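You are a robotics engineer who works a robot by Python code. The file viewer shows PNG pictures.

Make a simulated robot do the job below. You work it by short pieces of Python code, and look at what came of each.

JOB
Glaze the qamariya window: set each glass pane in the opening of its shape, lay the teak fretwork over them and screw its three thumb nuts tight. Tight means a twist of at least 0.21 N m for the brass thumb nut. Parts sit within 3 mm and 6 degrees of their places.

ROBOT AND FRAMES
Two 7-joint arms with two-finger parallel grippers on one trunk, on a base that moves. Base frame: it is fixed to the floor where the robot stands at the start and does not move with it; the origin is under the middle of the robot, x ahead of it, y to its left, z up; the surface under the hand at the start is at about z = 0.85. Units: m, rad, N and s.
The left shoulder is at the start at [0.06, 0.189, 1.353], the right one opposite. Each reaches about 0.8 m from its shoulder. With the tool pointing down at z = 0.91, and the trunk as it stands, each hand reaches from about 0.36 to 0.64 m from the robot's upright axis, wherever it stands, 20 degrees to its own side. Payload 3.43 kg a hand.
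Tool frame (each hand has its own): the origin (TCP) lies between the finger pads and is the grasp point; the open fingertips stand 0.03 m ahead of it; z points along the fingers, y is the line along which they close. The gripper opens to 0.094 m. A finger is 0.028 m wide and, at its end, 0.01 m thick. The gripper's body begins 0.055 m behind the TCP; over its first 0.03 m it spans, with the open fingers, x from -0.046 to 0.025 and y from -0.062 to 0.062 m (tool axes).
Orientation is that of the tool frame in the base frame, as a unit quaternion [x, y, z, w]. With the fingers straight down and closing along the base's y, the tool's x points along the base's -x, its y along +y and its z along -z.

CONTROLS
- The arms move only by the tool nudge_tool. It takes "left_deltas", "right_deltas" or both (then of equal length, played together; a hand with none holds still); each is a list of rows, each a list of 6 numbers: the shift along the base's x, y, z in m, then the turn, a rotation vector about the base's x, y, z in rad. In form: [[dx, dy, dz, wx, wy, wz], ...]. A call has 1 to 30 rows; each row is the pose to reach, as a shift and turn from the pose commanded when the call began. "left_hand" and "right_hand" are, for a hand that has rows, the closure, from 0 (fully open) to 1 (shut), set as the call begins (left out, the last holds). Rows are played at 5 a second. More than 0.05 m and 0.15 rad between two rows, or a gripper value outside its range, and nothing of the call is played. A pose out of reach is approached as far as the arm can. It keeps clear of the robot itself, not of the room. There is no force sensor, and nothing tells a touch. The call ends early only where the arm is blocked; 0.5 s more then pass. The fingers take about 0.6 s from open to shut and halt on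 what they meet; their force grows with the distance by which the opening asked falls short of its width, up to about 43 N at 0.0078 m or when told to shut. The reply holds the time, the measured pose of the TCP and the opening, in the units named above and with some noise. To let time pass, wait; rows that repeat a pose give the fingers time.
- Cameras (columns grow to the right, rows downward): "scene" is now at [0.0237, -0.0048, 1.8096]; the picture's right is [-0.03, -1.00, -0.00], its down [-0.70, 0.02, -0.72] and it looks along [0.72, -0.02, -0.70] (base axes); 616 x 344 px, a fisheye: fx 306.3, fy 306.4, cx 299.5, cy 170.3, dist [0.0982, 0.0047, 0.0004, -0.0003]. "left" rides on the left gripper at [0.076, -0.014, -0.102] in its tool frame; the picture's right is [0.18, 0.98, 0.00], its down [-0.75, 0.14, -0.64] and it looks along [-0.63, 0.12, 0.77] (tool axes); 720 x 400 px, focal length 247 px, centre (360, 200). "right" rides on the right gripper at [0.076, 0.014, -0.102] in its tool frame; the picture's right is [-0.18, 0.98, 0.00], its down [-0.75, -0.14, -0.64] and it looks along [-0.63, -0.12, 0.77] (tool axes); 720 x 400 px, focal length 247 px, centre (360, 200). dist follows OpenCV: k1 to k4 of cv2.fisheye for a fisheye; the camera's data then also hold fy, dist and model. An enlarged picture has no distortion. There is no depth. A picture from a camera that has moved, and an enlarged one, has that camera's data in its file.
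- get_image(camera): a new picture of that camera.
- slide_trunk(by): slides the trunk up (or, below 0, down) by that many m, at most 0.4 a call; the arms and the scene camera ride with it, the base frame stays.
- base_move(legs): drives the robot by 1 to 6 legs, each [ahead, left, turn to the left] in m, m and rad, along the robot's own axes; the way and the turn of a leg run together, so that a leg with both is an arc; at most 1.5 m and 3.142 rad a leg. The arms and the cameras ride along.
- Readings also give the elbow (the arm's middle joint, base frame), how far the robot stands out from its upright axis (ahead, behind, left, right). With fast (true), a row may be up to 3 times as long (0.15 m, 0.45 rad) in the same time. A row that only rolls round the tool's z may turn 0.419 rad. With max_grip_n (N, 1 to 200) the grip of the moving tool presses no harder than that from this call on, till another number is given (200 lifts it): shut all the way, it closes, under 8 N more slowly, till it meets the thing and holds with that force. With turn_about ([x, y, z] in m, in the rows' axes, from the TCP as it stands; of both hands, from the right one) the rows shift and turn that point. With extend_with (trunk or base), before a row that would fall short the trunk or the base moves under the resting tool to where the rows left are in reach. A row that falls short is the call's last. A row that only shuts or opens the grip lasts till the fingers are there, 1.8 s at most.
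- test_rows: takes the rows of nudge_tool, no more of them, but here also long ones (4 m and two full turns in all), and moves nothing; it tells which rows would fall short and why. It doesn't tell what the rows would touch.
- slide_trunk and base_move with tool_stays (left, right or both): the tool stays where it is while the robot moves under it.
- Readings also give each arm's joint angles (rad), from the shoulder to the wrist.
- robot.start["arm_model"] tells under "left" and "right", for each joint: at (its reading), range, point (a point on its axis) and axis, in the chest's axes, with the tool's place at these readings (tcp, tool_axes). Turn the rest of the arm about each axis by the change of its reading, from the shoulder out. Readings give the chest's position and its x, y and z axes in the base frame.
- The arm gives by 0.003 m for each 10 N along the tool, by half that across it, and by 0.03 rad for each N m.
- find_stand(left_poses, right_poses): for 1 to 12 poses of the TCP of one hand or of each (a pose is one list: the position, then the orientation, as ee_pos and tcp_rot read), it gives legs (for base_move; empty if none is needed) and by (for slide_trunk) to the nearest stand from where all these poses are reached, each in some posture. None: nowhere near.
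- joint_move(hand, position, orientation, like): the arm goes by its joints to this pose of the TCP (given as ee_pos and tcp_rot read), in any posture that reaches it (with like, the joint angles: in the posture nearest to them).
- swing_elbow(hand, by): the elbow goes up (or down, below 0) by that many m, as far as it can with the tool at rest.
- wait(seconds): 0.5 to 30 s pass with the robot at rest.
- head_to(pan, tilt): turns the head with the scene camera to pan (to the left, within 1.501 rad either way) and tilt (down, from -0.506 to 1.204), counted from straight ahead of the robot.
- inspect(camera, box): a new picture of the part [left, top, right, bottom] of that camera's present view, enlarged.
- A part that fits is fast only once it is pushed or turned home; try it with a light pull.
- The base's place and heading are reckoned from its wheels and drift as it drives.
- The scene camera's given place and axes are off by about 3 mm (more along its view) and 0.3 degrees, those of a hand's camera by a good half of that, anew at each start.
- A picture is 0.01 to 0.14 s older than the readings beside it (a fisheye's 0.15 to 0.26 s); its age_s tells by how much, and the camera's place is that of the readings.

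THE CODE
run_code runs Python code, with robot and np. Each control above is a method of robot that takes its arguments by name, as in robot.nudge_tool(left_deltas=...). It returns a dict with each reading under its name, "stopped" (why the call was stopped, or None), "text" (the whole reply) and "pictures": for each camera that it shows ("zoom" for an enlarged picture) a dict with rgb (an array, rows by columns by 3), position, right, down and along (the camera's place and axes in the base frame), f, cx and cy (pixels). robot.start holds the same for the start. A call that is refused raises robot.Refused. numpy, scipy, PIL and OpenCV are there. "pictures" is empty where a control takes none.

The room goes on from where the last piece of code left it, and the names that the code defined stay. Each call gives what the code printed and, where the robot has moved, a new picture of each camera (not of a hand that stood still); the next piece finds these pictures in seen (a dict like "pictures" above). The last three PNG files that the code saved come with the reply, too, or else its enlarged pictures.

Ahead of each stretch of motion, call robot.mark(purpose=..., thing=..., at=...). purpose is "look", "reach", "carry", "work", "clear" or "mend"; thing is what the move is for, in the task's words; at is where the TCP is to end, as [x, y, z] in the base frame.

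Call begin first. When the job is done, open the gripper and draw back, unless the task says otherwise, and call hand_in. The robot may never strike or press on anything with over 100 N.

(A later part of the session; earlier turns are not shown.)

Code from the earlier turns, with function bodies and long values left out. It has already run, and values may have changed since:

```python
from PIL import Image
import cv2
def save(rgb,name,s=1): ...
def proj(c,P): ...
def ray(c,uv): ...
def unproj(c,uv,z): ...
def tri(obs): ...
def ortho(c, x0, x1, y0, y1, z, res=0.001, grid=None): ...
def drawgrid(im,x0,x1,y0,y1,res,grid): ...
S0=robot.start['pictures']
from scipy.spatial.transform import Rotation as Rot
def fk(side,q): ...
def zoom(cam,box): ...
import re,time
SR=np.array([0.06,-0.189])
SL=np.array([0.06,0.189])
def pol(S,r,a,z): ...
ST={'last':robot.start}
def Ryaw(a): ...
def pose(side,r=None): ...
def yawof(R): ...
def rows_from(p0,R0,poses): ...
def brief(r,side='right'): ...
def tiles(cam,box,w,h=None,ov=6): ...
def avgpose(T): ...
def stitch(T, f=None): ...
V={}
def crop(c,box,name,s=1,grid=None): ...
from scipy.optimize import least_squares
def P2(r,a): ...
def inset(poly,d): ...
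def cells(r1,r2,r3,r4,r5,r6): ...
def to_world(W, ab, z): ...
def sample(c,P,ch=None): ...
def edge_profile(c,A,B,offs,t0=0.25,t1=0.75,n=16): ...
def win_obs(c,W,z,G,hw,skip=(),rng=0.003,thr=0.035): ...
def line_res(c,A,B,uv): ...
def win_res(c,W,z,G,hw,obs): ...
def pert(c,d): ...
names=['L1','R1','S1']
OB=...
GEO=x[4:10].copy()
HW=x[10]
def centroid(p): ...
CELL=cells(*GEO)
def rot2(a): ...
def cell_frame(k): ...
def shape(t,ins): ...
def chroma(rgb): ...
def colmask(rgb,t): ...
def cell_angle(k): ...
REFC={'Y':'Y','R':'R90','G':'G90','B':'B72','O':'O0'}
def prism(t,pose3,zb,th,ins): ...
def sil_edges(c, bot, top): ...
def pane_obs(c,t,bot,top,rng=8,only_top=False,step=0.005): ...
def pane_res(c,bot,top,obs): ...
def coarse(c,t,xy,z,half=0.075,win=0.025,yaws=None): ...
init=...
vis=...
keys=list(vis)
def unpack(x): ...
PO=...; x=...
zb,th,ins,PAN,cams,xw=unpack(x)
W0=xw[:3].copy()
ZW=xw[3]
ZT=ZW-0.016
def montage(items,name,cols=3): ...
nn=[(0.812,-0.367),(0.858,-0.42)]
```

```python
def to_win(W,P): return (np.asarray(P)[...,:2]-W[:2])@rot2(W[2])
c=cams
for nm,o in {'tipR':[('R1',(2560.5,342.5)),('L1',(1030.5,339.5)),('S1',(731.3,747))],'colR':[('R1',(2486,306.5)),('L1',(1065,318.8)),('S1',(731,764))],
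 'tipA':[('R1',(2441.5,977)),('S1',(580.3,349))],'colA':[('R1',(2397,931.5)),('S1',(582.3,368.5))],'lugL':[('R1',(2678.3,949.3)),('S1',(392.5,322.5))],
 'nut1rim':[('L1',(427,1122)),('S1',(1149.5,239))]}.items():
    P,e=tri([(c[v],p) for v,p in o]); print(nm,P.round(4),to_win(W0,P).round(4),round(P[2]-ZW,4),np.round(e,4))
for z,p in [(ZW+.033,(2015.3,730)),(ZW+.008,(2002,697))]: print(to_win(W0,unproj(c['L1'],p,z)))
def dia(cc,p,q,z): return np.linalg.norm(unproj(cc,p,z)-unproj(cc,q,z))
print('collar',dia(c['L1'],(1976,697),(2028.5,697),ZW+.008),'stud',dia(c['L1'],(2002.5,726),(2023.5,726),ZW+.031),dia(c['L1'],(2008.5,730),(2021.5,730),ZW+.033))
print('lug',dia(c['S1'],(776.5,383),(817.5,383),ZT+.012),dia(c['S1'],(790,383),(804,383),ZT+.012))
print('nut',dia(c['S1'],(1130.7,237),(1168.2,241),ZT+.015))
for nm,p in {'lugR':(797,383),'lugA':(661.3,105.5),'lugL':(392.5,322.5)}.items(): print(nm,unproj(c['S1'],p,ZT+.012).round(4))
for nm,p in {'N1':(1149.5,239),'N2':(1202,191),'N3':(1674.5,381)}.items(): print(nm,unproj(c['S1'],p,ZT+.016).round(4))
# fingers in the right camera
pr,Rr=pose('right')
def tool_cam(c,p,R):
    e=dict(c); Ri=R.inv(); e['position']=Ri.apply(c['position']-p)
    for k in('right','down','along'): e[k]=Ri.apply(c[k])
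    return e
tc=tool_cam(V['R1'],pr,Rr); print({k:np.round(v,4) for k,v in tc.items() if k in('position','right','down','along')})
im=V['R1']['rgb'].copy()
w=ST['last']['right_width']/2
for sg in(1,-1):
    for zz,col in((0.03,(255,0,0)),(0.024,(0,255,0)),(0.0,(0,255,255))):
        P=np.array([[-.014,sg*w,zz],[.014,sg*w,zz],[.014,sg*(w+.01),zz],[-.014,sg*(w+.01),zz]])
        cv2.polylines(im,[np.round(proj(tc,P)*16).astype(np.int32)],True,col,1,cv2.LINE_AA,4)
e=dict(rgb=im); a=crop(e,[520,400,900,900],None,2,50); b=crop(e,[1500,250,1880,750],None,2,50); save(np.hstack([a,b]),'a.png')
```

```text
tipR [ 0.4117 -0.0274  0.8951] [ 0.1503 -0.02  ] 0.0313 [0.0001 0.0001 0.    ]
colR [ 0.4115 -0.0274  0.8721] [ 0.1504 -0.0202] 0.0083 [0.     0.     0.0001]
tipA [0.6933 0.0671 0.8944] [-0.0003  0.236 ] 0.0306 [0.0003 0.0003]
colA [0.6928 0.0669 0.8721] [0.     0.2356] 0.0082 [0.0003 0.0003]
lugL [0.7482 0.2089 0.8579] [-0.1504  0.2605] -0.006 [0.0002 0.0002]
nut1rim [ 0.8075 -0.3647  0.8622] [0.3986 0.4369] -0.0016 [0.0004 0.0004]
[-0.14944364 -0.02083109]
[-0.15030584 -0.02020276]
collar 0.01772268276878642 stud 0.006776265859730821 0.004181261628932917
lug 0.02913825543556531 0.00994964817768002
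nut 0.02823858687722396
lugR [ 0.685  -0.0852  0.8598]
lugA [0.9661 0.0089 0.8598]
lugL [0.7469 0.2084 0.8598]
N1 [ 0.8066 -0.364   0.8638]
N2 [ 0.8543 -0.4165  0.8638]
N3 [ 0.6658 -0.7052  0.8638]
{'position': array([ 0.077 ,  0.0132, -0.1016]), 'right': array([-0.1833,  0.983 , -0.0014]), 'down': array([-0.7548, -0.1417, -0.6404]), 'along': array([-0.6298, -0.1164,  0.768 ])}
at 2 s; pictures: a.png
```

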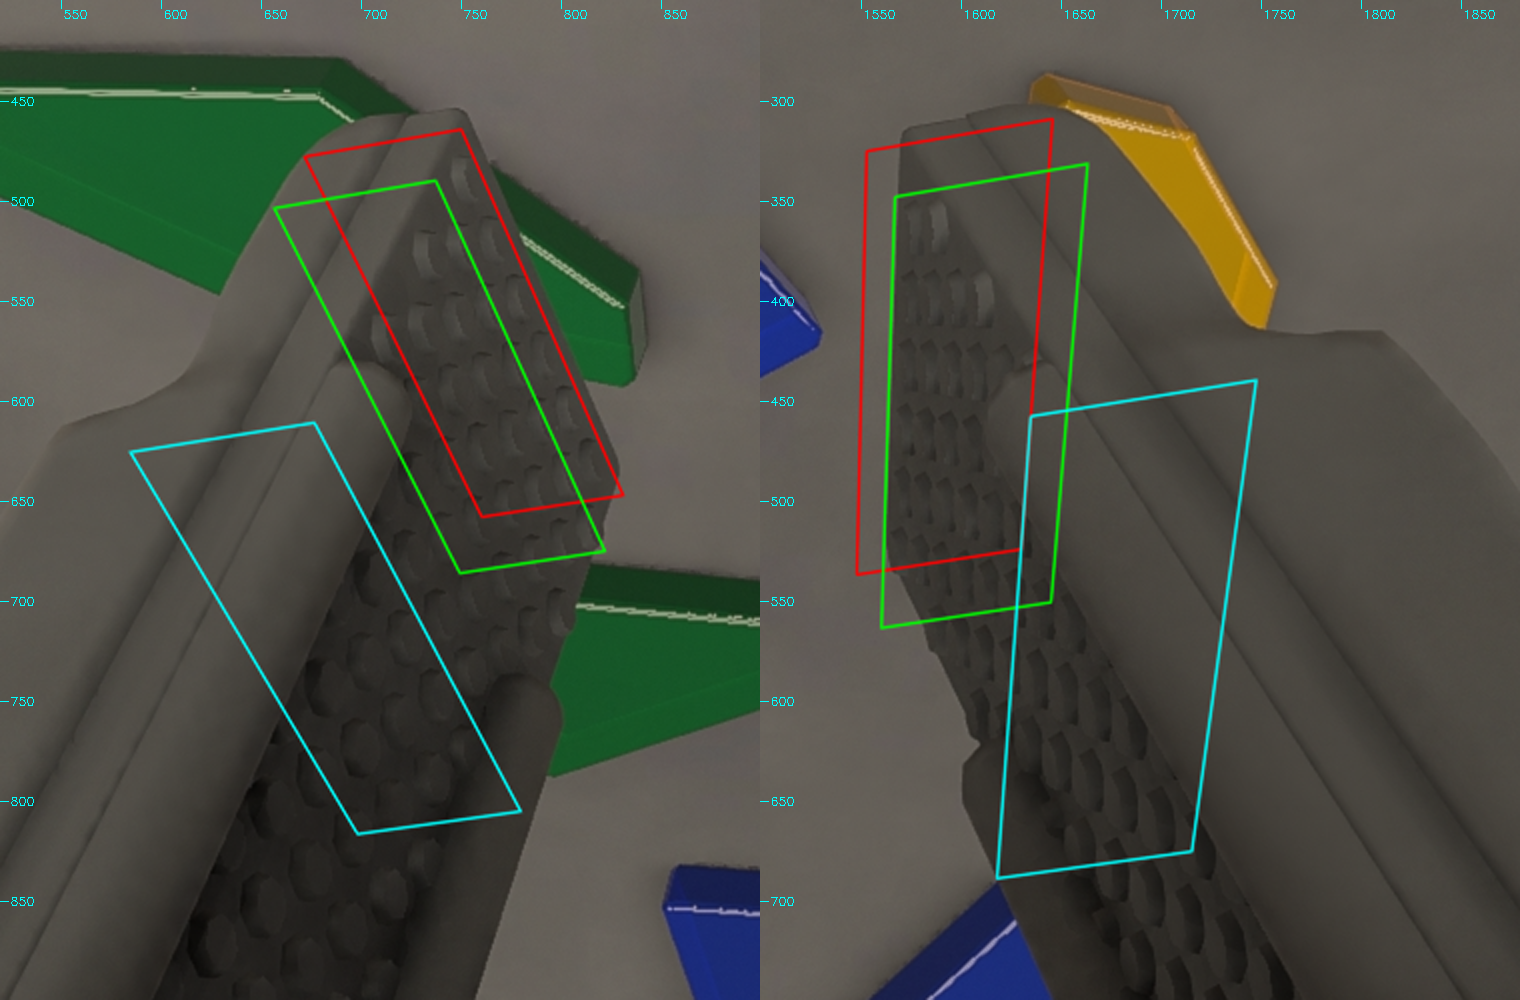

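```python
pL,RL=pose('left'); pR,RR=pose('right')
for r_ in [0.24,0.3,0.38,0.46,0.52]:
  for z in [0.89,0.94]:
    a0=np.radians(-38)
    Lp=list(pol(SL,0.33,np.radians(75),1.15)-pL)+[0,0,1.2]
    L=[list(pol(SL,0.33,np.radians(30),1.15)-pL)+[0,0,0.6],Lp]
    Rr=[list(pol(SR,r_,a0,z)-pR)+[0,0,0],list(pol(SR,r_,0,z)-pR)+[0,0,0]]
    An=np.arange(30,82,2.5)
    for a in An: Rr.append(list(pol(SR,r_,np.radians(a),z)-pR)+[0,0,0.5])
    while len(L)<len(Rr): L.append(Lp)
    t=robot.test_rows(left_deltas=[[float(x) for x in w] for w in L],right_deltas=[[float(x) for x in w] for w in Rr])['text']
    m=re.search(r'row[s]? (\d+)',t)
    print(r_,z, None if not m else (An[int(m.group(1))-3] if int(m.group(1))>2 else 'row'+m.group(1)), t[t.find('('):][:80])
try:
    import shapely; print('shapely')
except Exception as e: print(e)
```

```text
0.24 0.89 60.0 (row 15: the arm would meet the robot's body; short by 0.01 m and 0.0 rad; the l
0.24 0.94 57.5 (row 14: the arm would meet the robot's body; short by 0.008 m and 0.0 rad; the 
0.3 0.89 65.0 (row 17: the arm would meet the robot's body; short by 0.012 m and 0.0 rad; no c
0.3 0.94 65.0 (row 17: the arm would meet the robot's body; short by 0.012 m and 0.0 rad; no c
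0.38 0.89 70.0 (row 19: the arm would meet the robot's body; short by 0.019 m and 0.0 rad; no c
0.38 0.94 70.0 (row 19: the arm would meet the robot's body; short by 0.016 m and 0.0 rad; no c
0.46 0.89 70.0 (row 19: the arm would meet the robot's body; short by 0.012 m and 0.0 rad; no c
0.46 0.94 72.5 (row 20: the arm would meet the robot's body; short by 0.017 m and 0.0 rad; no c
0.52 0.89 60.0 (row 15: the arm would meet the robot's body; short by 0.014 m and 0.0 rad; no c
0.52 0.94 72.5 (row 20: the arm would meet the other arm; short by 0.011 m and 0.0 rad; no clea
No module named 'shapely'
at 2 s; pictures: scene
```

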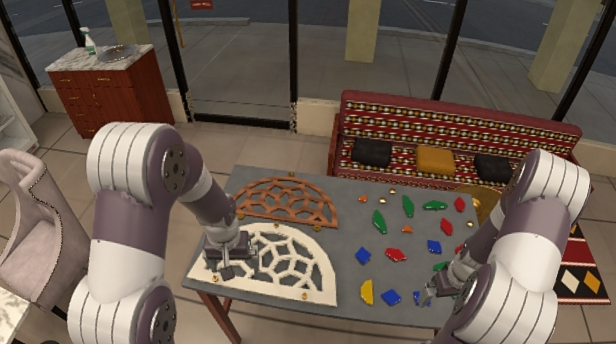

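```python
INS=0.008; TH=0.012
PAN['R3']=np.array([0.553,-0.636,0.0]); PAN['G4']=np.array([0.489,-0.543,0.0])
NUT={'N1':np.array([0.8072,-0.3645]),'N2':np.array([0.8550,-0.417]),'N3':np.array([0.6664,-0.7058])}
STUD={'R':np.array([0.1503,-0.0202]),'L':np.array([-0.1503,-0.0202]),'A':np.array([0,0.2356])}
def opening(k,W=None):
    W=W0 if W is None else W
    c,a=cell_frame(k); return np.r_[to_world(W,c,0)[:2],a+W[2]]
# table edge and legs
e1=np.array([0.452,0.385]); e2=np.array([0.275,-0.45]); te=(e1-e2)/np.linalg.norm(e1-e2); tn=np.array([te[1],-te[0]]); print(np.degrees(np.arctan2(tn[1],tn[0])),tn@e1)
legs=np.array([[0.49,0.33],[0.285,-0.62]]); print(legs@te)
def margin(st,pts):
    S=st[:2]+rot2(st[2])@SR; d=(np.array(pts)-S)@rot2(st[2]); r_=np.hypot(*d.T); a=np.degrees(np.arctan2(d[:,1],d[:,0]))
    lim=np.interp(r_,[0.14,0.2,0.24,0.3,0.38,0.48,0.53],[35,50,55,61,65,65,57])
    m=np.minimum.reduce([0.53-r_,(r_-0.17)*0.6,np.radians(lim-a)*0.3,np.radians(a+120)*0.3])
    return m,r_,a
def standok(st,umax=0.34):
    cs=np.array([[.23,.23],[.23,-.23],[-.23,.23],[-.23,-.23]])@rot2(st[2]).T+st[:2]
    v=cs@te
    return st[:2]@tn<=umax and v.min()>legs[1]@te+0.07 and v.max()<legs[0]@te-0.07
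def search(pts,umax=0.34,hmax=50):
    best=[]
    for h in np.radians(np.arange(-30,hmax+1,4)):
        for x in np.arange(0,0.45,0.01):
            for y in np.arange(-0.35,0.25,0.01):
                st=np.array([x,y,h])
                if st[:2]@tn>umax: continue
                m=margin(st,pts)[0].min()
                if m>-0.03 and standok(st,umax): best.append((m,x,y,np.degrees(h)))
    best.sort(reverse=True); return np.round(best[:3],3)
P_=lambda ks:[PAN[k][:2] for k in ks.split()]; O_=lambda ks:[opening(k)[:2] for k in ks.split()]
fg=np.array([0.025,0.078]); WF=np.array([W0[0]+0.2552,W0[1]-0.0500,W0[2]])
Cp=[to_world(WF,fg,0)[:2],to_world(W0,fg,0)[:2]]+list(NUT.values())+[to_world(W0,s,0)[:2] for s in STUD.values()]
Bp=P_('R2 R3 R5 G2 G3 O1')+O_('R18 R54 R90 G18 G54 O0')
print('B',search(Bp))
print('A',search(P_('R1 R4 G1 G4 G5 O2 Y B1 B2 B3 B4')+O_('R126 R162 G90 G126 G162 O180 Y B36 B72 B108 B144')))
print('C',search(Cp)); print('C2',search(Cp[:4]+Cp[5:]))
print('BC',search(Cp+Bp))
```

```text
-11.968173038890509 0.36233804945327336
[ 0.42443724 -0.54742305]
B [[ 3.5e-02  2.9e-01 -2.1e-01  3.8e+01]
 [ 3.2e-02  3.0e-01 -2.2e-01  3.8e+01]
 [ 3.1e-02  2.8e-01 -2.1e-01  3.4e+01]]
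A [[ 1.4e-02  1.0e-01  0.0e+00  3.0e+01]
 [ 1.4e-02  1.1e-01  0.0e+00  3.0e+01]
 [ 1.1e-02  9.0e-02 -1.0e-02  3.4e+01]]
C [[ 1.7e-02  2.6e-01 -1.7e-01  5.0e+01]
 [ 1.4e-02  2.5e-01 -1.7e-01  5.0e+01]
 [ 1.3e-02  2.5e-01 -1.6e-01  4.6e+01]]
C2 [[ 2.4e-02  2.5e-01 -1.6e-01  5.0e+01]
 [ 2.3e-02  2.4e-01 -1.6e-01  5.0e+01]
 [ 2.3e-02  2.3e-01 -1.6e-01  5.0e+01]]
BC [[-8.0e-03  2.8e-01 -1.8e-01  4.6e+01]
 [-9.0e-03  2.8e-01 -1.7e-01  4.2e+01]
 [-1.1e-02  2.7e-01 -1.8e-01  4.6e+01]]
at 2 s; pictures: none, as the robot has not moved
```

```python
np.set_printoptions(suppress=True,linewidth=160)
Ap=P_('R1 R4 G1 G4 G5 O2 Y B1 B2')+O_('R126 R162 G90 G126 G162 O180 Y B108 B144')
print('A',search(Ap))
Bp2=Bp+P_('B3 B4')+O_('B36 B72')
print('B',search(Bp2))
def grip(t,i,s=0.0):
    # flat pad on side i; returns centre, closing direction (angle of the inward normal), width; s slides the fingers along the side
    p=shape(t,INS); A,B=p[i],p[(i+1)%len(p)]; e=(B-A)/np.linalg.norm(B-A); n=np.array([-e[1],e[0]])
    h=(p-A)@n; far=p[h>h.max()-0.0006]
    lat=(far@e).mean() if len(far)==1 else 0.0
    return e*(lat+s)+n*(A@n+h.max()/2),np.arctan2(n[1],n[0]),h.max()
def fingers(g,extra=0.0035):
    c,a,w=g; n=np.array([np.cos(a),np.sin(a)]); e=np.array([n[1],-n[0]])
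    return [np.array([c+sg*n*d+e*l for d,l in((w/2,-.014),(w/2,.014),(w/2+.01+extra,.014),(w/2+.01+extra,-.014))]) for sg in(-1,1)]
def pdist(P,Q):
    best=-1e9
    for X,Y in((P,Q),(Q,P)):
        cen=X.mean(0)
        for i in range(len(X)):
            e=X[(i+1)%len(X)]-X[i]; n=np.array([e[1],-e[0]])/np.linalg.norm(e)
            if n@(X[i]-cen)<0:n=-n
            best=max(best,((Y-X[i])@n).min())
    return best
OBST={k:inset(CELL[k],INS) for k in CELL}
for k,s in STUD.items(): OBST['stud'+k]=s+0.0095*np.array([P2(1,a) for a in range(0,360,20)])
def clear(k,i,s=0):
    c,a=cell_frame(k); F=[f@rot2(a).T+c for f in fingers(grip(k[0],i,s))]
    return {o:round(1000*d,1) for o in OBST if o!=k for d in [min(pdist(f,OBST[o]) for f in F)] if d<0.006}
for k,i,s in [('G162',2,0),('G162',3,0),('G90',2,0),('G18',2,0),('G18',3,0),('O180',0,0),('O180',0,.005),('O180',0,.007),('O0',0,-.006),('R162',0,0),('R162',3,0),('R162',3,0.003),('R162',3,-0.003),('R126',3,0),('R18',3,0),('R18',3,-.004),('R18',3,.004),('B72',0,0),('B72',1,0),('Y',5,0)]:
    print(k,i,s,np.round(grip(k[0],i,s)[0],4),round(grip(k[0],i,s)[2],4),clear(k,i,s))
```

```text
A [[ 0.014  0.1    0.    30.   ]
 [ 0.014  0.11   0.    30.   ]
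 [ 0.011  0.09  -0.01  34.   ]]
B [[ 0.019  0.27  -0.21  22.   ]
 [ 0.019  0.26  -0.22  18.   ]
 [ 0.017  0.26  -0.21  26.   ]]
G162 2 0 [-0.0032 -0.0034] 0.0434 {'B144': np.float64(-0.2), 'O180': np.float64(-0.2)}
G162 3 0 [-0.0032  0.0034] 0.0434 {'B144': np.float64(-0.2), 'O180': np.float64(-0.2)}
G90 2 0 [-0.0032 -0.0034] 0.0434 {'B72': np.float64(-0.2), 'B108': np.float64(-0.2), 'studA': np.float64(4.8)}
G18 2 0 [-0.0032 -0.0034] 0.0434 {'B36': np.float64(-0.2), 'O0': np.float64(-0.2)}
G18 3 0 [-0.0032  0.0034] 0.0434 {'B36': np.float64(-0.2), 'O0': np.float64(-0.2)}
O180 0 0 [0.0045 0.    ] 0.0272 {'R162': np.float64(0.1), 'G162': np.float64(-3.4), 'studL': np.float64(5.3)}
O180 0 0.005 [ 0.0045 -0.005 ] 0.0272 {'R162': np.float64(-4.9), 'G162': np.float64(0.5), 'studL': np.float64(5.3)}
O180 0 0.007 [ 0.0045 -0.007 ] 0.0272 {'R162': np.float64(-6.9), 'G162': np.float64(2.0), 'studL': np.float64(5.3)}
O0 0 -0.006 [0.0045 0.006 ] 0.0272 {'R18': np.float64(-5.9), 'G18': np.float64(1.3), 'studR': np.float64(5.3)}
R162 0 0 [-0.0011  0.0024] 0.0469 {'R126': np.float64(2.5), 'O180': np.float64(2.7)}
R162 3 0 [-0.0011 -0.0024] 0.0469 {'R126': np.float64(-3.2), 'B144': np.float64(-0.6)}
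R162 3 0.003 [-0.004  -0.0033] 0.0469 {'R126': np.float64(-4.9), 'B144': np.float64(0.1)}
R162 3 -0.003 [ 0.0017 -0.0014] 0.0469 {'R126': np.float64(-1.4), 'B144': np.float64(-1.4)}
R126 3 0 [-0.0011 -0.0024] 0.0469 {'R90': np.float64(-3.2), 'R162': np.float64(2.5), 'B108': np.float64(-0.6)}
R18 3 0 [-0.0011 -0.0024] 0.0469 {'R54': np.float64(2.5), 'O0': np.float64(2.7)}
R18 3 -0.004 [ 0.0027 -0.0011] 0.0469 {'R54': np.float64(2.5), 'O0': np.float64(-1.3)}
R18 3 0.004 [-0.005  -0.0036] 0.0469 {'R54': np.float64(2.5)}
B72 0 0 [0. 0.] 0.0445 {'R54': np.float64(2.5), 'G90': np.float64(2.5)}
B72 1 0 [-0.  0.] 0.0445 {'G54': np.float64(2.5), 'R90': np.float64(2.5)}
Y 5 0 [0.0026 0.    ] 0.0364 {'R90': np.float64(2.5)}
at 2 s; pictures: none, as the robot has not moved
```

```python
PAN['G4']=coarse(S0['left'],'G',(0.489,-0.543),0.854); print(PAN['G4'][:2],np.degrees(PAN['G4'][2]))
PAN['R3']=coarse(S0['left'],'R',(0.553,-0.636),0.854); print(PAN['R3'][:2],np.degrees(PAN['R3'][2]))
import itertools
def wrap(a): return (a+np.pi)%(2*np.pi)-np.pi
def grip_world(pose3,g,flip):
    xy=pose3[:2]+rot2(pose3[2])@g[0]; return xy,wrap(pose3[2]+g[1]-np.pi/2+np.pi*flip)
def shoulder(st): return st[:2]+rot2(st[2])@SR
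def armang(st,xy): d=(xy-shoulder(st))@rot2(st[2]); return np.arctan2(d[1],d[0])+st[2]
def options(pk,ok):
    t=pk[0]
    if t=='Y': E=[(5,0,0)]
    if t=='O': E=[(0,0,0)]
    if t=='R': E=[(3,0.003 if ok=='R18' else 0,0)]
    if t=='G':
        s={'G162':-0.005,'G18':0.005}.get(ok,0); E=[(2,s,0),(3,s,0)]
    if t=='B': E=[(0,0,0),(1,0,0),(0,0,1),(1,0,1)]
    return [(i,s,sym,f) for i,s,sym in E for f in(0,1)]
print(clear('G162',2,-.005),clear('G162',3,-.005),clear('G18',2,.005),clear('G18',3,.005))
def job(st,pk,ok,opt):
    i,s,sym,f=opt; g=grip(pk[0],i,s); o=opening(ok); o[2]+=np.pi*sym
    p1,y1=grip_world(PAN[pk],g,f); p2,y2=grip_world(o,g,f)
    a1,a2=armang(st,p1),armang(st,p2)
    return p1,wrap(y1-a1),a1,p2,wrap(y2-a2),a2
def plan(st,seqs,start):
    res_=[]
    for seq in seqs:
        states=[(0,start,[])]
        for pk,ok in seq:
            new=[]
            for opt in options(pk,ok):
                p1,j1,a1,p2,j2,a2=job(st,pk,ok,opt)
                if max(abs(j1),abs(j2))>np.radians(160): continue
                cost=lambda pa,ya,pb,yb: max(np.linalg.norm(pa-pb)/0.045,abs(ya-yb)/0.14)+2*abs(ya-yb)
                c2=cost(p1,j1+a1,p2,j2+a2)
                b=min(((c+cost(s[0],s[1],p1,j1+a1)+c2,h) for c,s,h in states),key=lambda z:z[0])
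                new.append((b[0],(p2,j2+a2),b[1]+[(pk,ok,opt,round(np.degrees(j1+a1)),round(np.degrees(j2+a2)),round(np.degrees(j1)),round(np.degrees(j2)))]))
            states=new
            if not states: break
        if states: res_.append(min(states,key=lambda z:z[0]))
    return min(res_,key=lambda z:z[0])
STA=np.array([0.105,0.0,np.radians(30)]); STB=np.array([0.27,-0.21,np.radians(22)])
seqs=[]
for gs in itertools.permutations(['G1','G4','G5']):
  for go in itertools.permutations(['G162','G126','G90']):
    for rs in itertools.permutations(['R1','R4']):
      for bs in itertools.permutations(['B1','B2']):
        seqs.append([('Y','Y'),('O2','O180')]+list(zip(gs,go))+list(zip(rs,['R162','R126']))+list(zip(bs,['B144','B108'])))
t0=time.time(); PA=plan(STA,seqs,(np.array([0.45,-0.18]),np.radians(30))); print(time.time()-t0,PA[0])
for w in PA[2]: print(w)
```

```text
[ 0.489 -0.545] 174.0
[ 0.558 -0.642] 279.0
{'B144': np.float64(-5.2), 'O180': np.float64(0.9)} {'B144': np.float64(-1.2), 'O180': np.float64(4.8)} {'B36': np.float64(-1.2), 'O0': np.float64(4.8)} {'B36': np.float64(-5.2), 'O0': np.float64(0.9)}
7.059498071670532 291.7647179612526
('Y', 'Y', (5, 0, 0, 0), -7, -102, 23, -148)
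('O2', 'O180', (0, 0, 0, 1), -52, 78, -16, 22)
('G5', 'G126', (2, 0, 0, 0), 48, 105, 120, 65)
('G1', 'G90', (3, 0, 0, 0), 17, 87, 40, 58)
('G4', 'G162', (3, -0.005, 0, 1), 93, -21, 153, -74)
('R4', 'R162', (3, 0, 0, 0), -8, -102, 76, -154)
('R1', 'R126', (3, 0, 0, 1), -102, 42, -65, -2)
('B1', 'B144', (1, 0, 1, 1), 35, 93, 85, 45)
('B2', 'B108', (0, 0, 1, 0), 82, 135, 146, 99)
at 2 s; pictures: none, as the robot has not moved
```

```python
def stand(r=None): return np.array((r or ST['last'])['robot x, y, heading'],float)
def chest(r=None):
    r=r or ST['last']; return np.array(r['chest position']),np.array(r['chest axes']).T
def shoulder_now(side='right'):
    p,A=chest(); return (p+A@np.array([0.0586,-0.187 if side=='right' else 0.1906,0]))[:2], np.arctan2(A[1,0],A[0,0])
def ease(s): return 0.5*s+0.5*(3*s*s-2*s**3)
def arc_poses(side,p0,R0,p1,yaw1,n,zfun=None,R1=None):
    S,h=shoulder_now(side); out=[]
    f=lambda p:(np.hypot(*(p[:2]-S)),h+wrap(np.arctan2(p[1]-S[1],p[0]-S[0])-h))
    (r0,a0),(r1,a1)=f(p0),f(p1); y0=a0+wrap(yawof(R0)-a0); y1=a1+wrap(yaw1-a1)
    E0=(R0*Ryaw(yawof(R0)).inv()).as_rotvec(); E1=np.zeros(3) if R1 is None else (R1*Ryaw(yaw1).inv()).as_rotvec()
    for k in range(1,n+1):
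        s=ease(k/n); z=p0[2]+(p1[2]-p0[2])*s if zfun is None else zfun(k/n)
        out.append((pol(S,r0+(r1-r0)*s,a0+(a1-a0)*s,z),Rot.from_rotvec(E0+(E1-E0)*s)*Ryaw(y0+(y1-y0)*s)))
    return out
def steps_ok(p0,R0,ps,dm=0.049,am=0.147):
    for p,R in ps:
        if np.linalg.norm(p-p0)>dm or (R*R0.inv()).magnitude()>am: return False
        p0,R0=p,R
    return True
def fl(v): return [float(x) for x in v]
pL,RL=pose('left'); pR,RR=pose('right')
aL=np.radians(58); tL=pol(SL,0.31,aL,1.15)
p1,j1,a1,*_=job(STA,'Y','Y',(5,0,0,0))
tR=np.r_[(p1-STA[:2])@rot2(STA[2]),0.99]; yR=j1+a1-STA[2]
n=11
Lp=arc_poses('left',pL,RL,tL,aL+np.radians(8),n); Rp=arc_poses('right',pR,RR,tR,yR,n)
print(tR,np.degrees(yR),steps_ok(pL,RL,Lp),steps_ok(pR,RR,Rp))
t=robot.test_rows(left_deltas=rows_from(pL,RL,Lp),right_deltas=rows_from(pR,RR,Rp)); print(t['text'])
if 'every row' in t['text']:
    robot.mark(purpose='reach',thing='yellow glass pane',at=fl(np.r_[p1,0.884]))
    r=robot.nudge_tool(left_deltas=rows_from(pL,RL,Lp),right_deltas=rows_from(pR,RR,Rp),right_hand=0.36); ST['last']=r
    brief(r,'left'); brief(r); print(r['stands out'],r['chest position'])
```

```text
[ 0.15869495 -0.35902552  0.99      ] -36.55743182356309 True True
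every row is in reach
t 5.8 left [0.2254 0.4494 1.1518] yaw 66.17 tilt [ 0.13 -0.19] w 0.0938 q [1.012, 0.361, 0.358, 2.086, 0.007, 0.337, 0.134] stopped None
t 5.8 right [ 0.1583 -0.3592  0.9921] yaw -36.62 tilt [0. 0.] w 0.06 q [1.054, 0.628, 0.857, 2.002, -0.002, -0.346, -0.415] stopped None
[0.287, 0.23, 0.504, 0.483] [-0.0001, -0.0006, 1.3556]
at 6 s; pictures: scene, right, left
```

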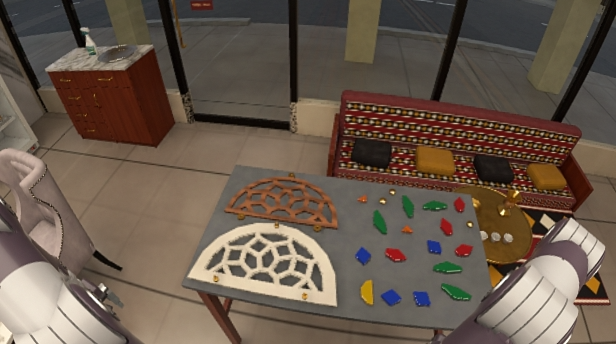

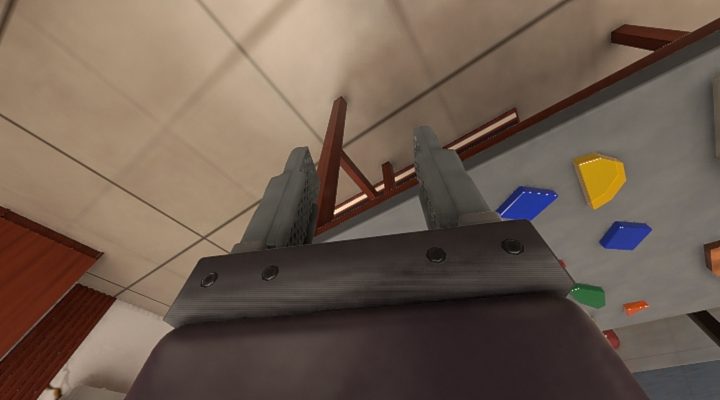

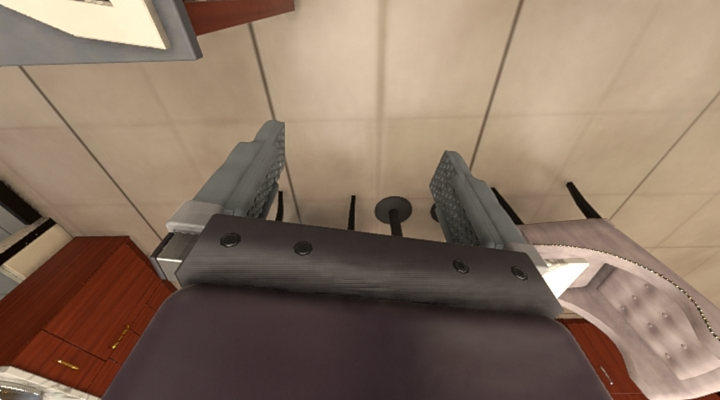

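```python
TS=tiles('scene',[180,160,495,335],84)
V['S2']=stitch(TS,1600); V['S2']['cam']='scene'
TR=tiles('right',[260,70,540,250],144); V['R2']=stitch(TR); V['R2'].update(cam='right',tcp=pose('right'),w=ST['last']['right_width'])
V['R1'].update(tcp=(pR,RR),w=0.0941)
save(V['S2']['rgb'],'a.png'); save(V['R2']['rgb'],'b.png')
```

```text
at 6 s; pictures: a.png, b.png
```

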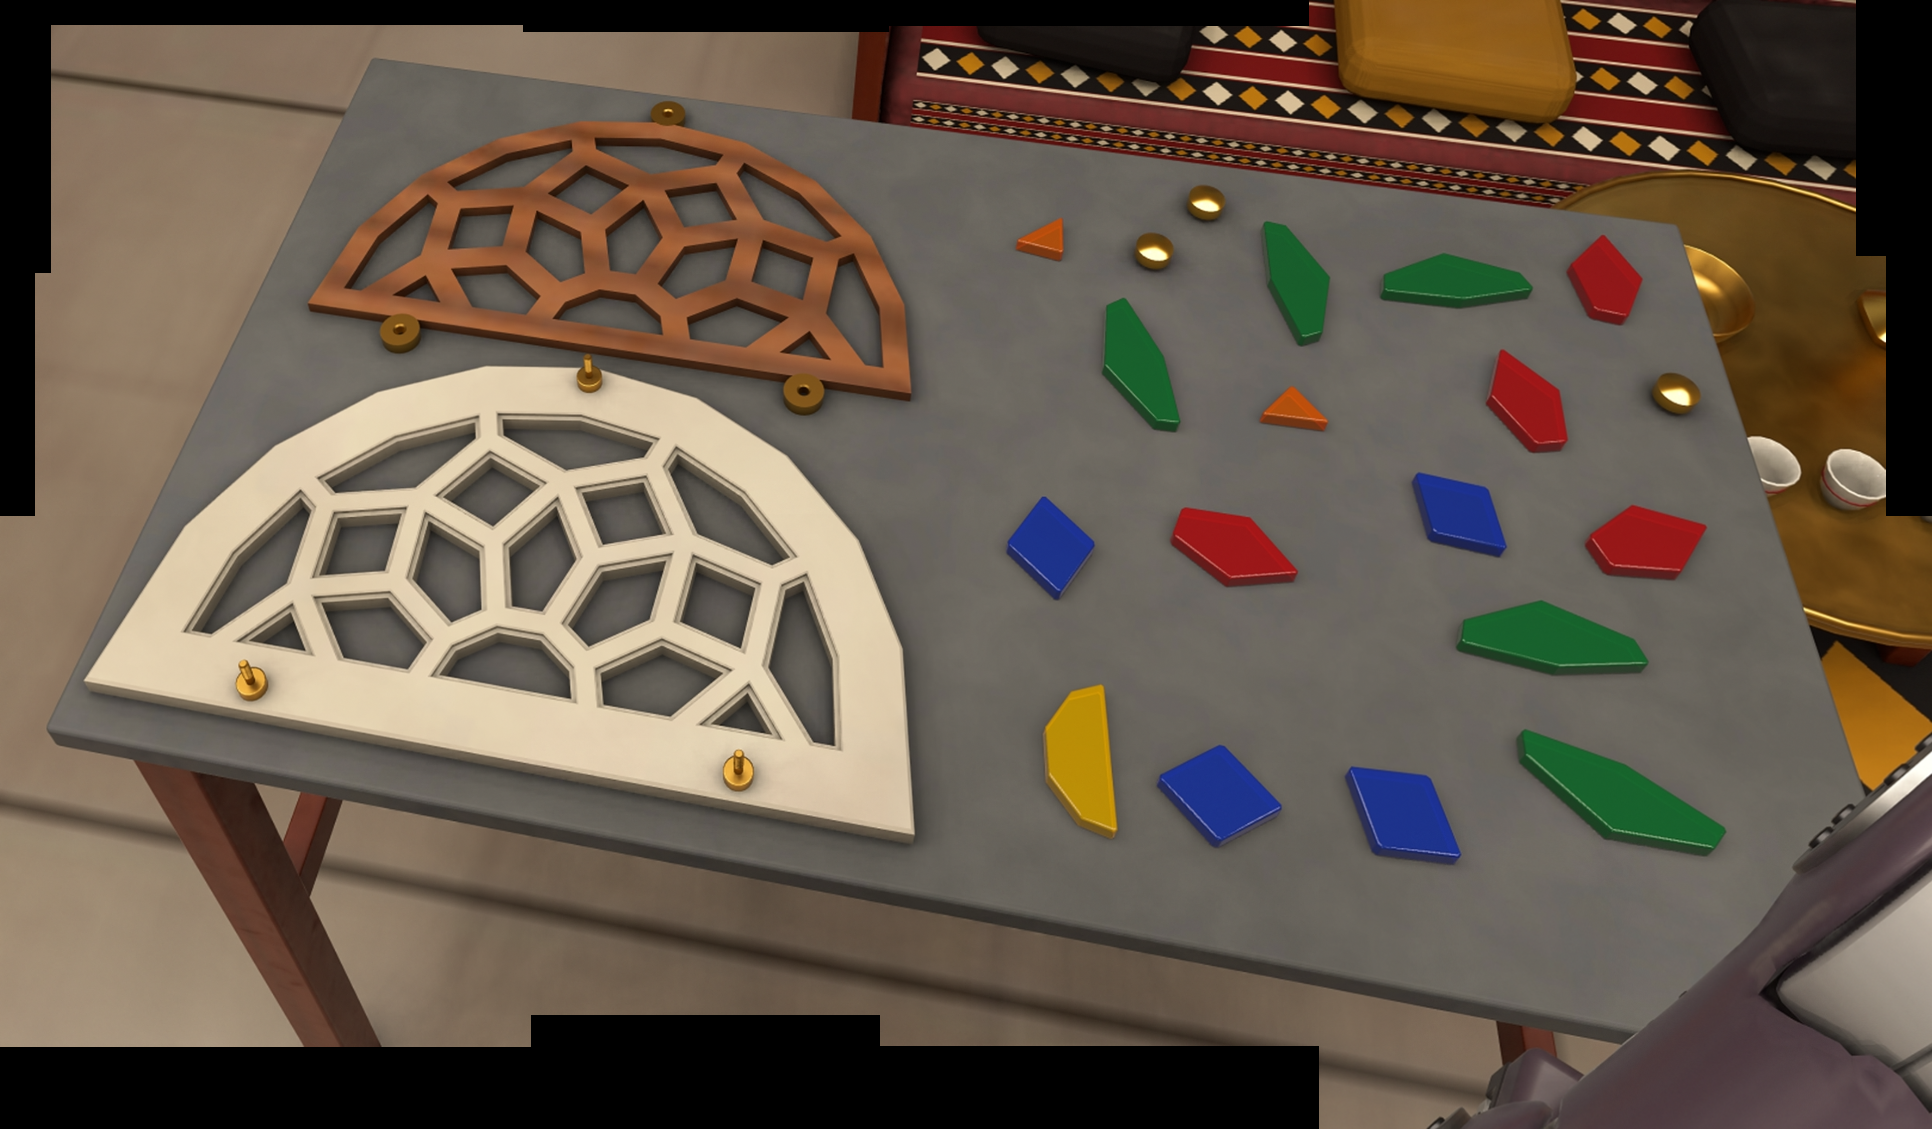

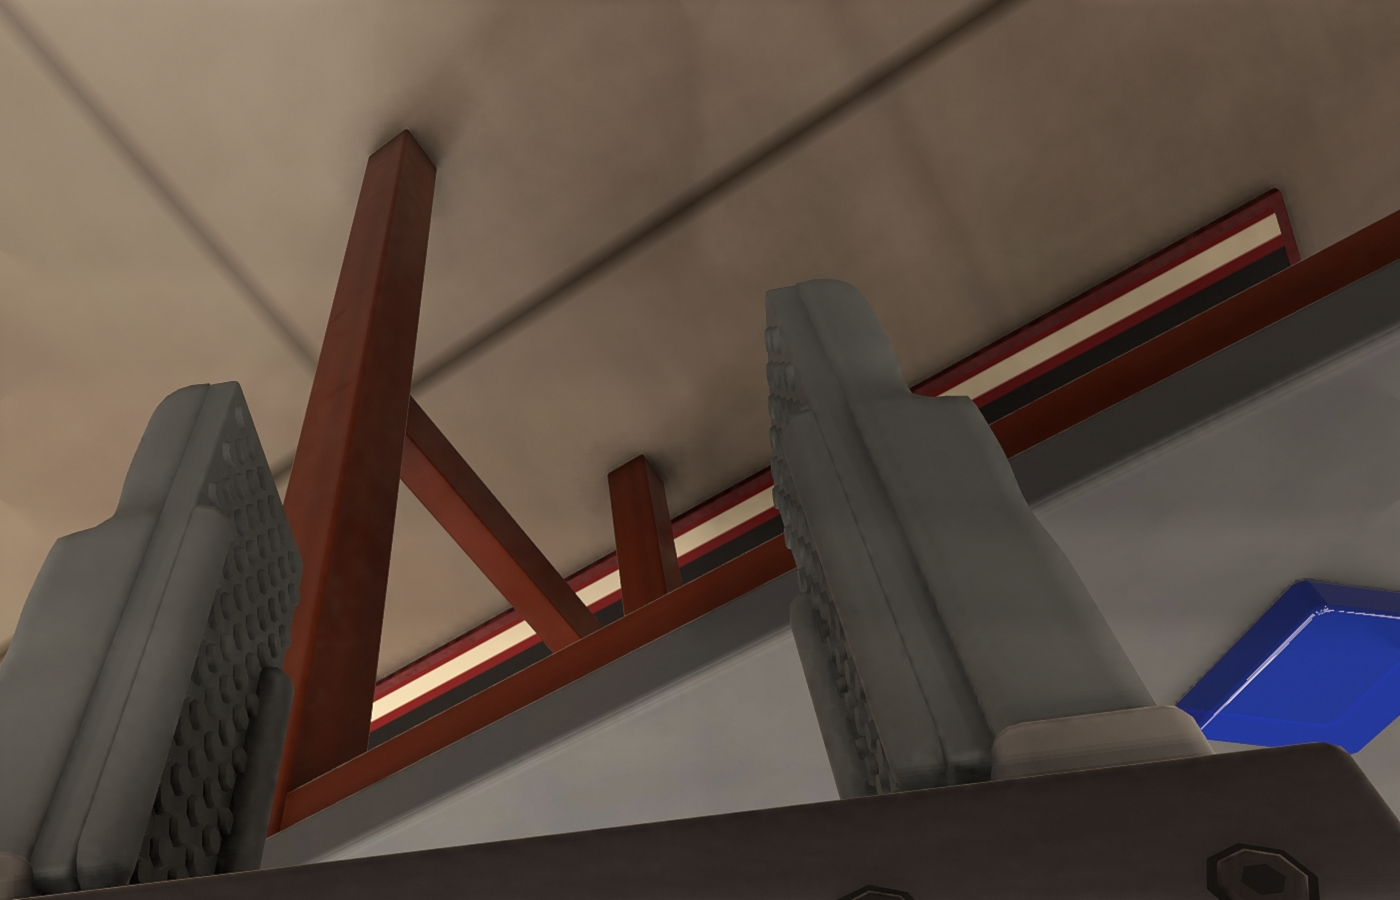

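```python
def reg_window(c,W,z,skip=(),rngs=(0.004,0.002,0.0015),prior=(0.003,0.005),extra=None):
    # finds the camera's pose against the window (window held fixed)
    d=np.zeros(6)
    for rg in rngs:
        ob=win_obs(pert(c,d),W,z,GEO,HW,skip=skip,rng=rg)
        f=lambda d:np.r_[win_res(pert(c,d),W,z,GEO,HW,ob),0.3*d/np.array([prior[0]]*3+[prior[1]]*3)]
        s=least_squares(f,d,loss='soft_l1',f_scale=0.4,x_scale=0.001); d=s.x
    return pert(c,d),d,ob,float(np.median(abs(s.fun[:-6])))
def fit_pane(c,t,p3,zb,freez=False,rngs=(12,7,4),only_top=False):
    x=np.r_[p3,zb]
    for rg in rngs:
        ob=pane_obs(c,t,*prism(t,x[:3],x[3],TH,INS),rng=rg,only_top=only_top,step=0.004)
        if len(ob)<6: return x,ob,99
        f=lambda x:np.r_[pane_res(c,*prism(t,x[:3],x[3],TH,INS),ob),(x[3]-zb)/(0.01 if freez else 1e-5)]
        s=least_squares(f,x,loss='soft_l1',f_scale=0.5,x_scale=[.001,.001,.02,.001]); x=s.x
    return x,ob,float(np.median(abs(s.fun[:-1])))
c2,d,ob,e=reg_window(V['S2'],W0,ZW); print(d.round(4),len(ob),e)
for k in PAN:
    if k=='R4': continue
    p=coarse(c2,k[0],PAN[k][:2],ZT+.006,yaws=PAN[k][2]+np.radians(np.arange(-15,16,2)))
    x,ob,e=fit_pane(c2,k[0],p,ZT); print(k,x[:2].round(4),round(np.degrees(x[2]),1),((x[:2]-PAN[k][:2])*1000).round(1),round(np.degrees(x[2]-PAN[k][2]),1),len(ob),round(e,2))
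    if k in('R3','G4','B2','G5','B4'): PAN[k]=x[:3]
montage([(V['R1'],(745,465),25,10),(V['R1'],(825,632),25,10),(V['R1'],(1580,320),25,10),(V['R2'],(232,392),25,10),(V['R2'],(298,558),25,10),(V['R2'],(776,296),25,10)],'a.png')
```

```text
[-0.0031  0.0033 -0.0038 -0.0004 -0.0026  0.0019] 149 0.19381856617670756
Y [ 0.4214 -0.2337] 83.5 [-0.2  0.4] 0.0 53 0.35
B1 [ 0.3982 -0.3088] 164.8 [1.  1.5] 0.9 44 0.81
B2 [ 0.3858 -0.4151] 132.9 [ 2.7 -0.5] 0.6 44 2.71
B3 [ 0.5612 -0.2393] 87.5 [1.  1.2] -0.4 44 0.4
B4 [ 0.5774 -0.5192] 122.6 [0.3 0.5] 1.0 44 0.51
R1 [ 0.557  -0.3578] 240.0 [0.1 0.4] -0.3 47 0.33
R2 [ 0.6628 -0.5992] 1.9 [ 0.4 -0.2] -0.2 47 0.26
R5 [ 0.772  -0.7025] 341.1 [ 0.7 -0.7] -0.5 47 0.36
G1 [ 0.7049 -0.3294] 277.5 [-0.3  0.1] -0.2 60 0.2
G2 [ 0.7876 -0.4712] 88.5 [ 9.7 -3.7] 0.4 43 0.22
G3 [ 0.7753 -0.5841] 182.6 [0.8 0. ] 0.4 60 1.33
G5 [ 0.3894 -0.5432] 326.8 [0.5 0.7] -0.2 44 0.18
O1 [ 0.8226 -0.287 ] 80.2 [0.3 0.3] 0.1 25 0.09
O2 [ 0.6646 -0.4295] 220.4 [0.7 1.7] 2.8 22 0.11
R3 [ 0.5524 -0.6338] 281.1 [-5.6  8.2] 2.1 47 0.43
G4 [ 0.4886 -0.5399] 174.9 [-0.4  5.1] 0.9 48 1.88
at 6 s; pictures: a.png
```

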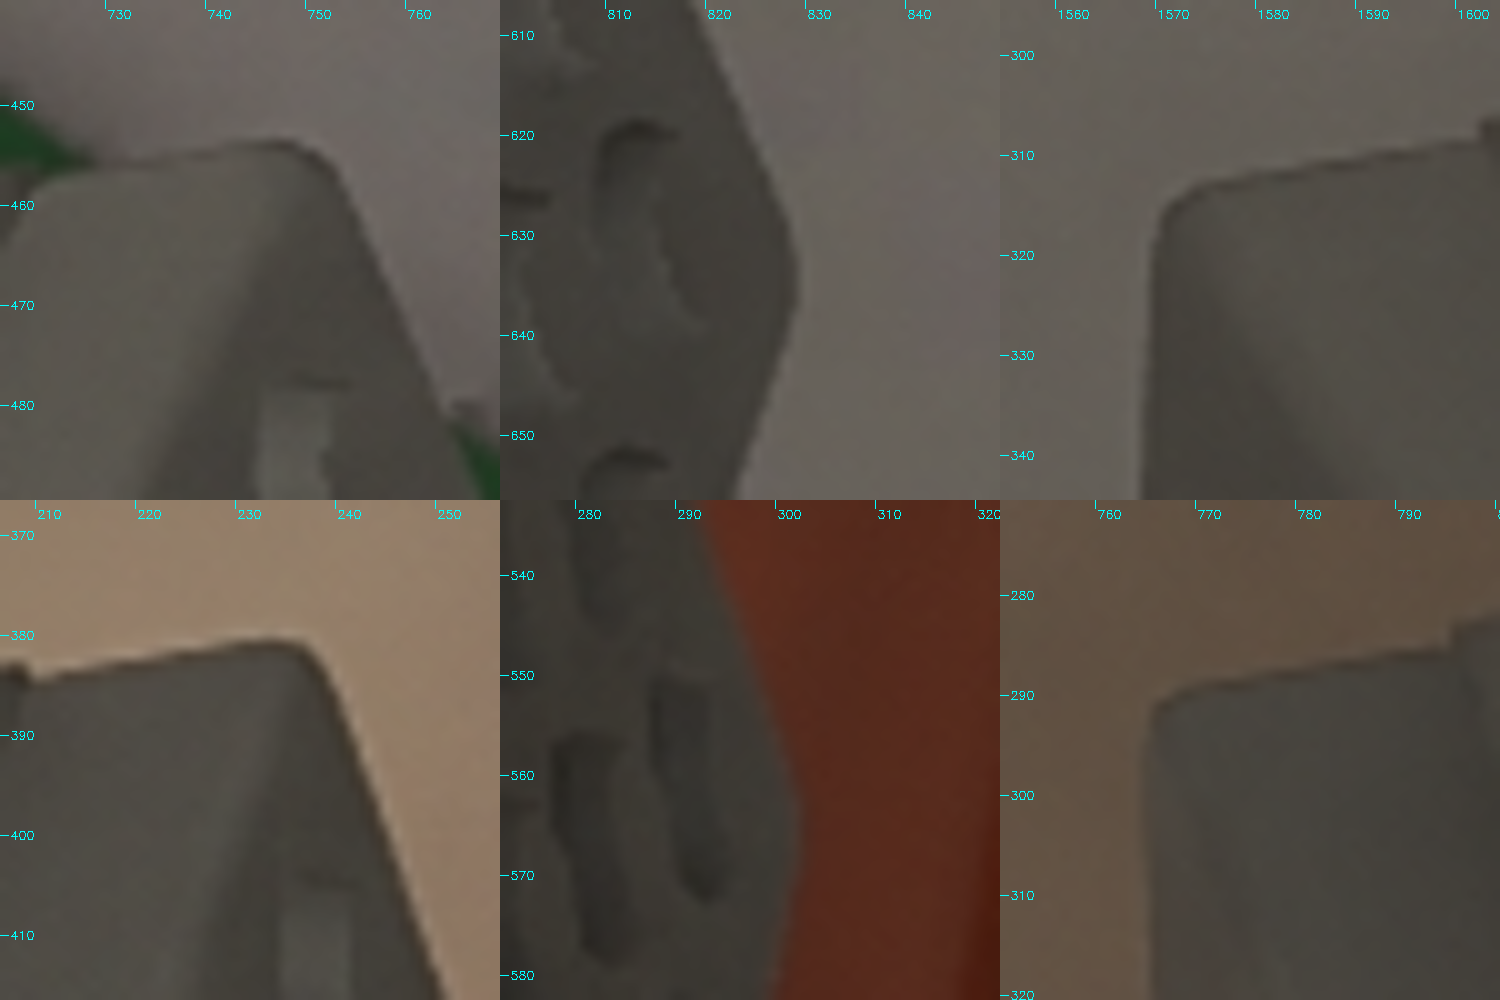

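```python
def draw_poly(im,c,P,col,off=(0,0),s=1,closed=True):
    uv=(proj(c,P)-off+0.5)*s-0.5; cv2.polylines(im,[np.round(uv*16).astype(np.int32)],closed,col,1,cv2.LINE_AA,4)
ims=[]
for k in ['B2','G4','G3','G2','B1','R3']:
    bot,top=prism(k[0],PAN[k],ZT,TH,INS); p=proj(c2,top.mean(0)).astype(int); b=[p[0]-125,p[1]-100,p[0]+125,p[1]+100]
    im=crop(c2,b,None,2).copy(); draw_poly(im,c2,top,(255,255,0),b[:2],2); draw_poly(im,c2,bot,(0,255,255),b[:2],2); ims.append(im)
save(np.vstack([np.hstack(ims[:3]),np.hstack(ims[3:])]),'a.png')
t1=tool_cam(V['R1'],*V['R1']['tcp']); t2=tool_cam(V['R2'],*V['R2']['tcp'])
print({k:np.round(t2[k],4) for k in('position','right','down','along')})
for k in('position','right','down','along'): t1[k]=t2[k]
def shifted(c,dy): e=dict(c); e['position']=c['position']-np.array([0,dy,0]); return e
for sg,u1,u2 in [(-1,(751.3,452.6),(237.3,379.6)),(-1,(829.8,633),(303.2,563.5)),(1,(1569.8,313.9),(764.6,290.2)),(1,(1602.3,306.5),(795.3,283.0))]:
    print(tri([(shifted(t1,sg*0.0941/2),u1),(shifted(t2,sg*0.060/2),u2)]))
```

```text
{'position': array([ 0.0776,  0.0124, -0.1026]), 'right': array([-0.1835,  0.983 , -0.0004]), 'down': array([-0.753 , -0.1408, -0.6428]), 'along': array([-0.6319, -0.1176,  0.7661])}
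(array([ 0.01493608, -0.00097361,  0.03024202]), [3.721978240600535e-05, 3.721978240602025e-05])
(array([-0.01175159, -0.00057941,  0.02912569]), [2.7764183130555534e-05, 2.7764183130558563e-05])
(array([0.01483402, 0.00097627, 0.02971408]), [3.4587553666478014e-05, 3.458755366647365e-05])
(array([0.01533396, 0.00429607, 0.02910759]), [4.163904281009143e-05, 4.163904281009601e-05])
at 6 s; pictures: a.png
```

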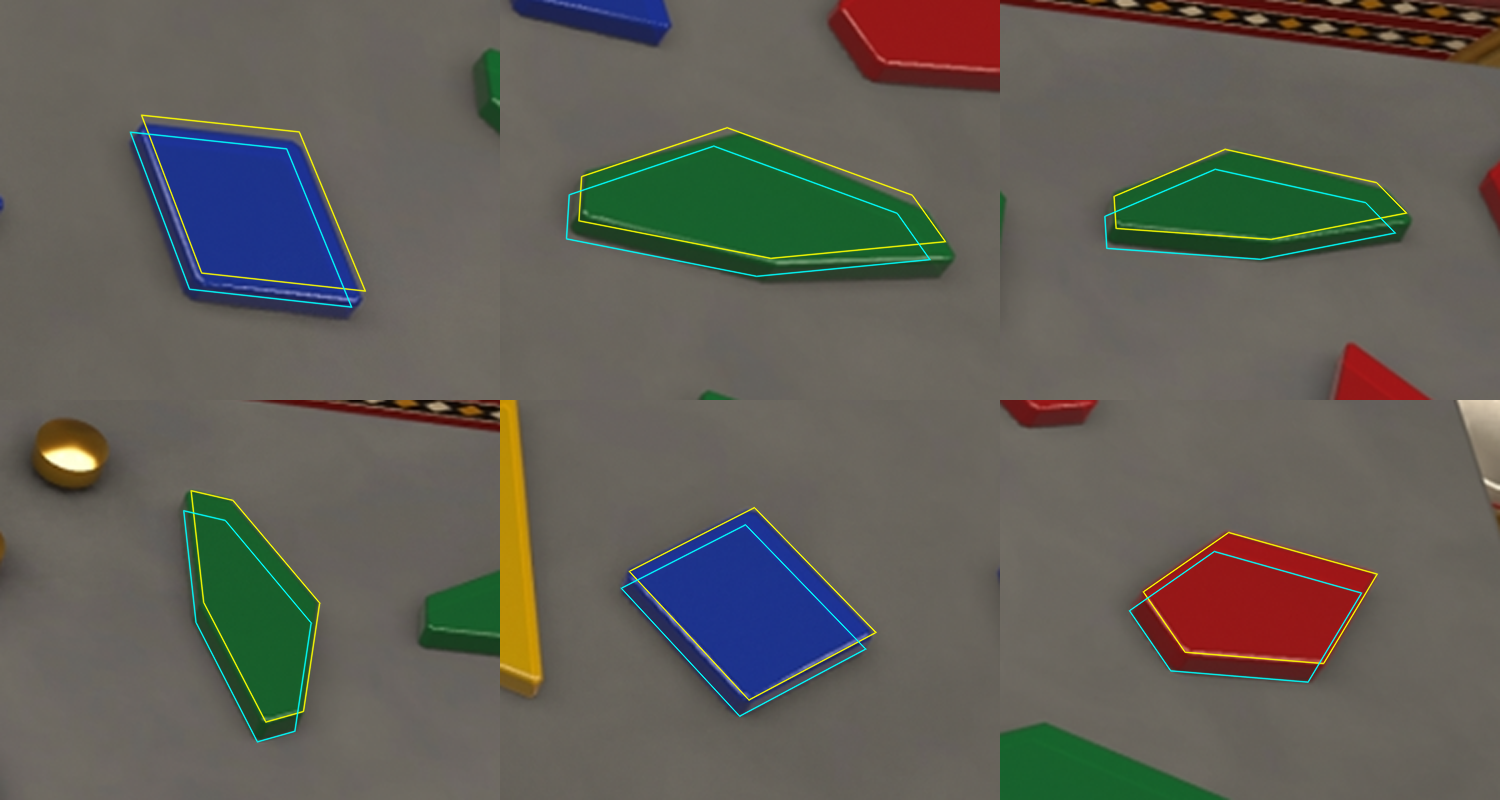

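```python
def colmask(rgb,t):
    hsv=cv2.cvtColor(rgb,cv2.COLOR_RGB2HSV); h=hsv[...,0].astype(int); s=hsv[...,1]; v=hsv[...,2]
    rg={'Y':(15,32),'R':(168,186),'G':(48,92),'B':(100,135),'O':(5,17)}[t]
    return ((((h>=rg[0])&(h<=rg[1]))|((h+180>=rg[0])&(h+180<=rg[1])))&(s>{'Y':110,'O':115,'R':85}.get(t,60))&(v>20))
names=['L1','R1','S2']; cams['S2']=c2; OB['S2']=win_obs(c2,W0,ZW,GEO,HW,rng=0.0015)
vis={k:['S2'] for k in PAN}; vis['R4']=[]
for k in ['Y','B3','R1','G1','G2','O1','O2']: vis[k].append('L1')
for k in ['B1','B2','R1','R4','G5']: vis[k].append('R1')
keys=list(vis)
x=np.r_[[ZT,0.012,0.008],np.concatenate([PAN[k] for k in keys]),np.zeros(18),W0,ZW]
for it in range(4):
    zb,th,ins,PP,cs,xw=unpack(x)
    if it==0: cs=cams
    PO={(k,v):pane_obs(cs[v],k[0],*prism(k[0],PP[k],zb,th,ins),rng=[14,9,6,4][it]) for k in keys for v in vis[k]}
    def res(x):
        zb,th,ins,PP,cs,xw=unpack(x); out=[]
        for (k,v),o in PO.items():
            if o: out.append(pane_res(cs[v],*prism(k[0],PP[k],zb,th,ins),o))
        out+=[2*win_res(cs[v],xw[:3],xw[3],GEO,HW,OB[v]) for v in names]
        out+=[x[3+3*len(keys)+6*i:][:6]/(np.array([.001]*3+[.0017]*3)*(2 if v[0]=='S' else 1)) for i,v in enumerate(names)]
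        return np.concatenate(out)
    s=least_squares(res,x,loss='soft_l1',f_scale=0.5,x_scale=0.001,max_nfev=20); x=s.x
    print(len(s.fun),np.median(abs(s.fun)),x[:3].round(5),x[-4:].round(5))
zb,th,ins,PAN,cs,xw=unpack(x); cams.update(cs)
print(x[3+3*len(keys):-4].reshape(3,6).round(4))
for k in PAN: print(k,PAN[k][:2].round(4),round(np.degrees(PAN[k][2]),1),[(v,len(PO[k,v]),round(float(np.median(abs(pane_res(cams[v],*prism(k[0],PAN[k],zb,th,ins),PO[k,v])))),2)) for v in vis[k] if PO[k,v]])
```

```text
1409 0.3030735457150513 [0.84782 0.01149 0.00776] [ 0.46218  0.11542 -1.77825  0.86403]
1423 0.2457678682090263 [0.84771 0.01152 0.00776] [ 0.46199  0.11572 -1.77804  0.86399]
1422 0.2457668188042751 [0.84768 0.01155 0.00776] [ 0.46199  0.11573 -1.77806  0.86399]
1409 0.23545735823689995 [0.84764 0.01147 0.00772] [ 0.46198  0.11573 -1.77798  0.86393]
[[ 0.0004 -0.0003  0.0006  0.0014  0.0014 -0.0032]
 [-0.0001  0.0002 -0.0002 -0.0018 -0.0012  0.0029]
 [-0.0015  0.0005 -0.0018  0.0018 -0.0002  0.0033]]
Y [ 0.4215 -0.2339] 83.5 [('S2', 40, 0.08), ('L1', 36, 0.27)]
B1 [ 0.397  -0.3101] 163.6 [('S2', 36, 0.32), ('R1', 36, 0.39)]
B2 [ 0.3829 -0.4141] 132.1 [('S2', 36, 0.53), ('R1', 36, 0.28)]
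B3 [ 0.5606 -0.2399] 88.3 [('S2', 36, 0.34), ('L1', 29, 0.14)]
B4 [ 0.5776 -0.5181] 124.1 [('S2', 36, 0.22)]
R1 [ 0.557  -0.3578] 240.3 [('S2', 38, 0.2), ('L1', 30, 0.19), ('R1', 38, 0.17)]
R2 [ 0.6627 -0.5987] 2.1 [('S2', 38, 0.31)]
R4 [ 0.3041 -0.632 ] 154.4 [('R1', 22, 0.21)]
R5 [ 0.7716 -0.7014] 341.0 [('S2', 38, 0.18)]
G1 [ 0.7049 -0.3289] 277.6 [('S2', 50, 0.2), ('L1', 50, 0.18)]
G2 [ 0.778  -0.4662] 88.3 [('S2', 50, 0.3), ('L1', 49, 0.18)]
G3 [ 0.7733 -0.5852] 179.0 [('S2', 50, 0.17)]
G5 [ 0.3895 -0.5433] 327.0 [('S2', 50, 0.27), ('R1', 37, 0.27)]
O1 [ 0.8218 -0.2862] 80.2 [('S2', 21, 0.06), ('L1', 19, 0.1)]
O2 [ 0.6643 -0.431 ] 218.2 [('S2', 18, 0.87), ('L1', 18, 0.78)]
R3 [ 0.5524 -0.6335] 281.4 [('S2', 38, 0.27)]
G4 [ 0.4867 -0.5424] 171.0 [('S2', 50, 0.29)]
at 6 s; pictures: none, as the robot has not moved
```

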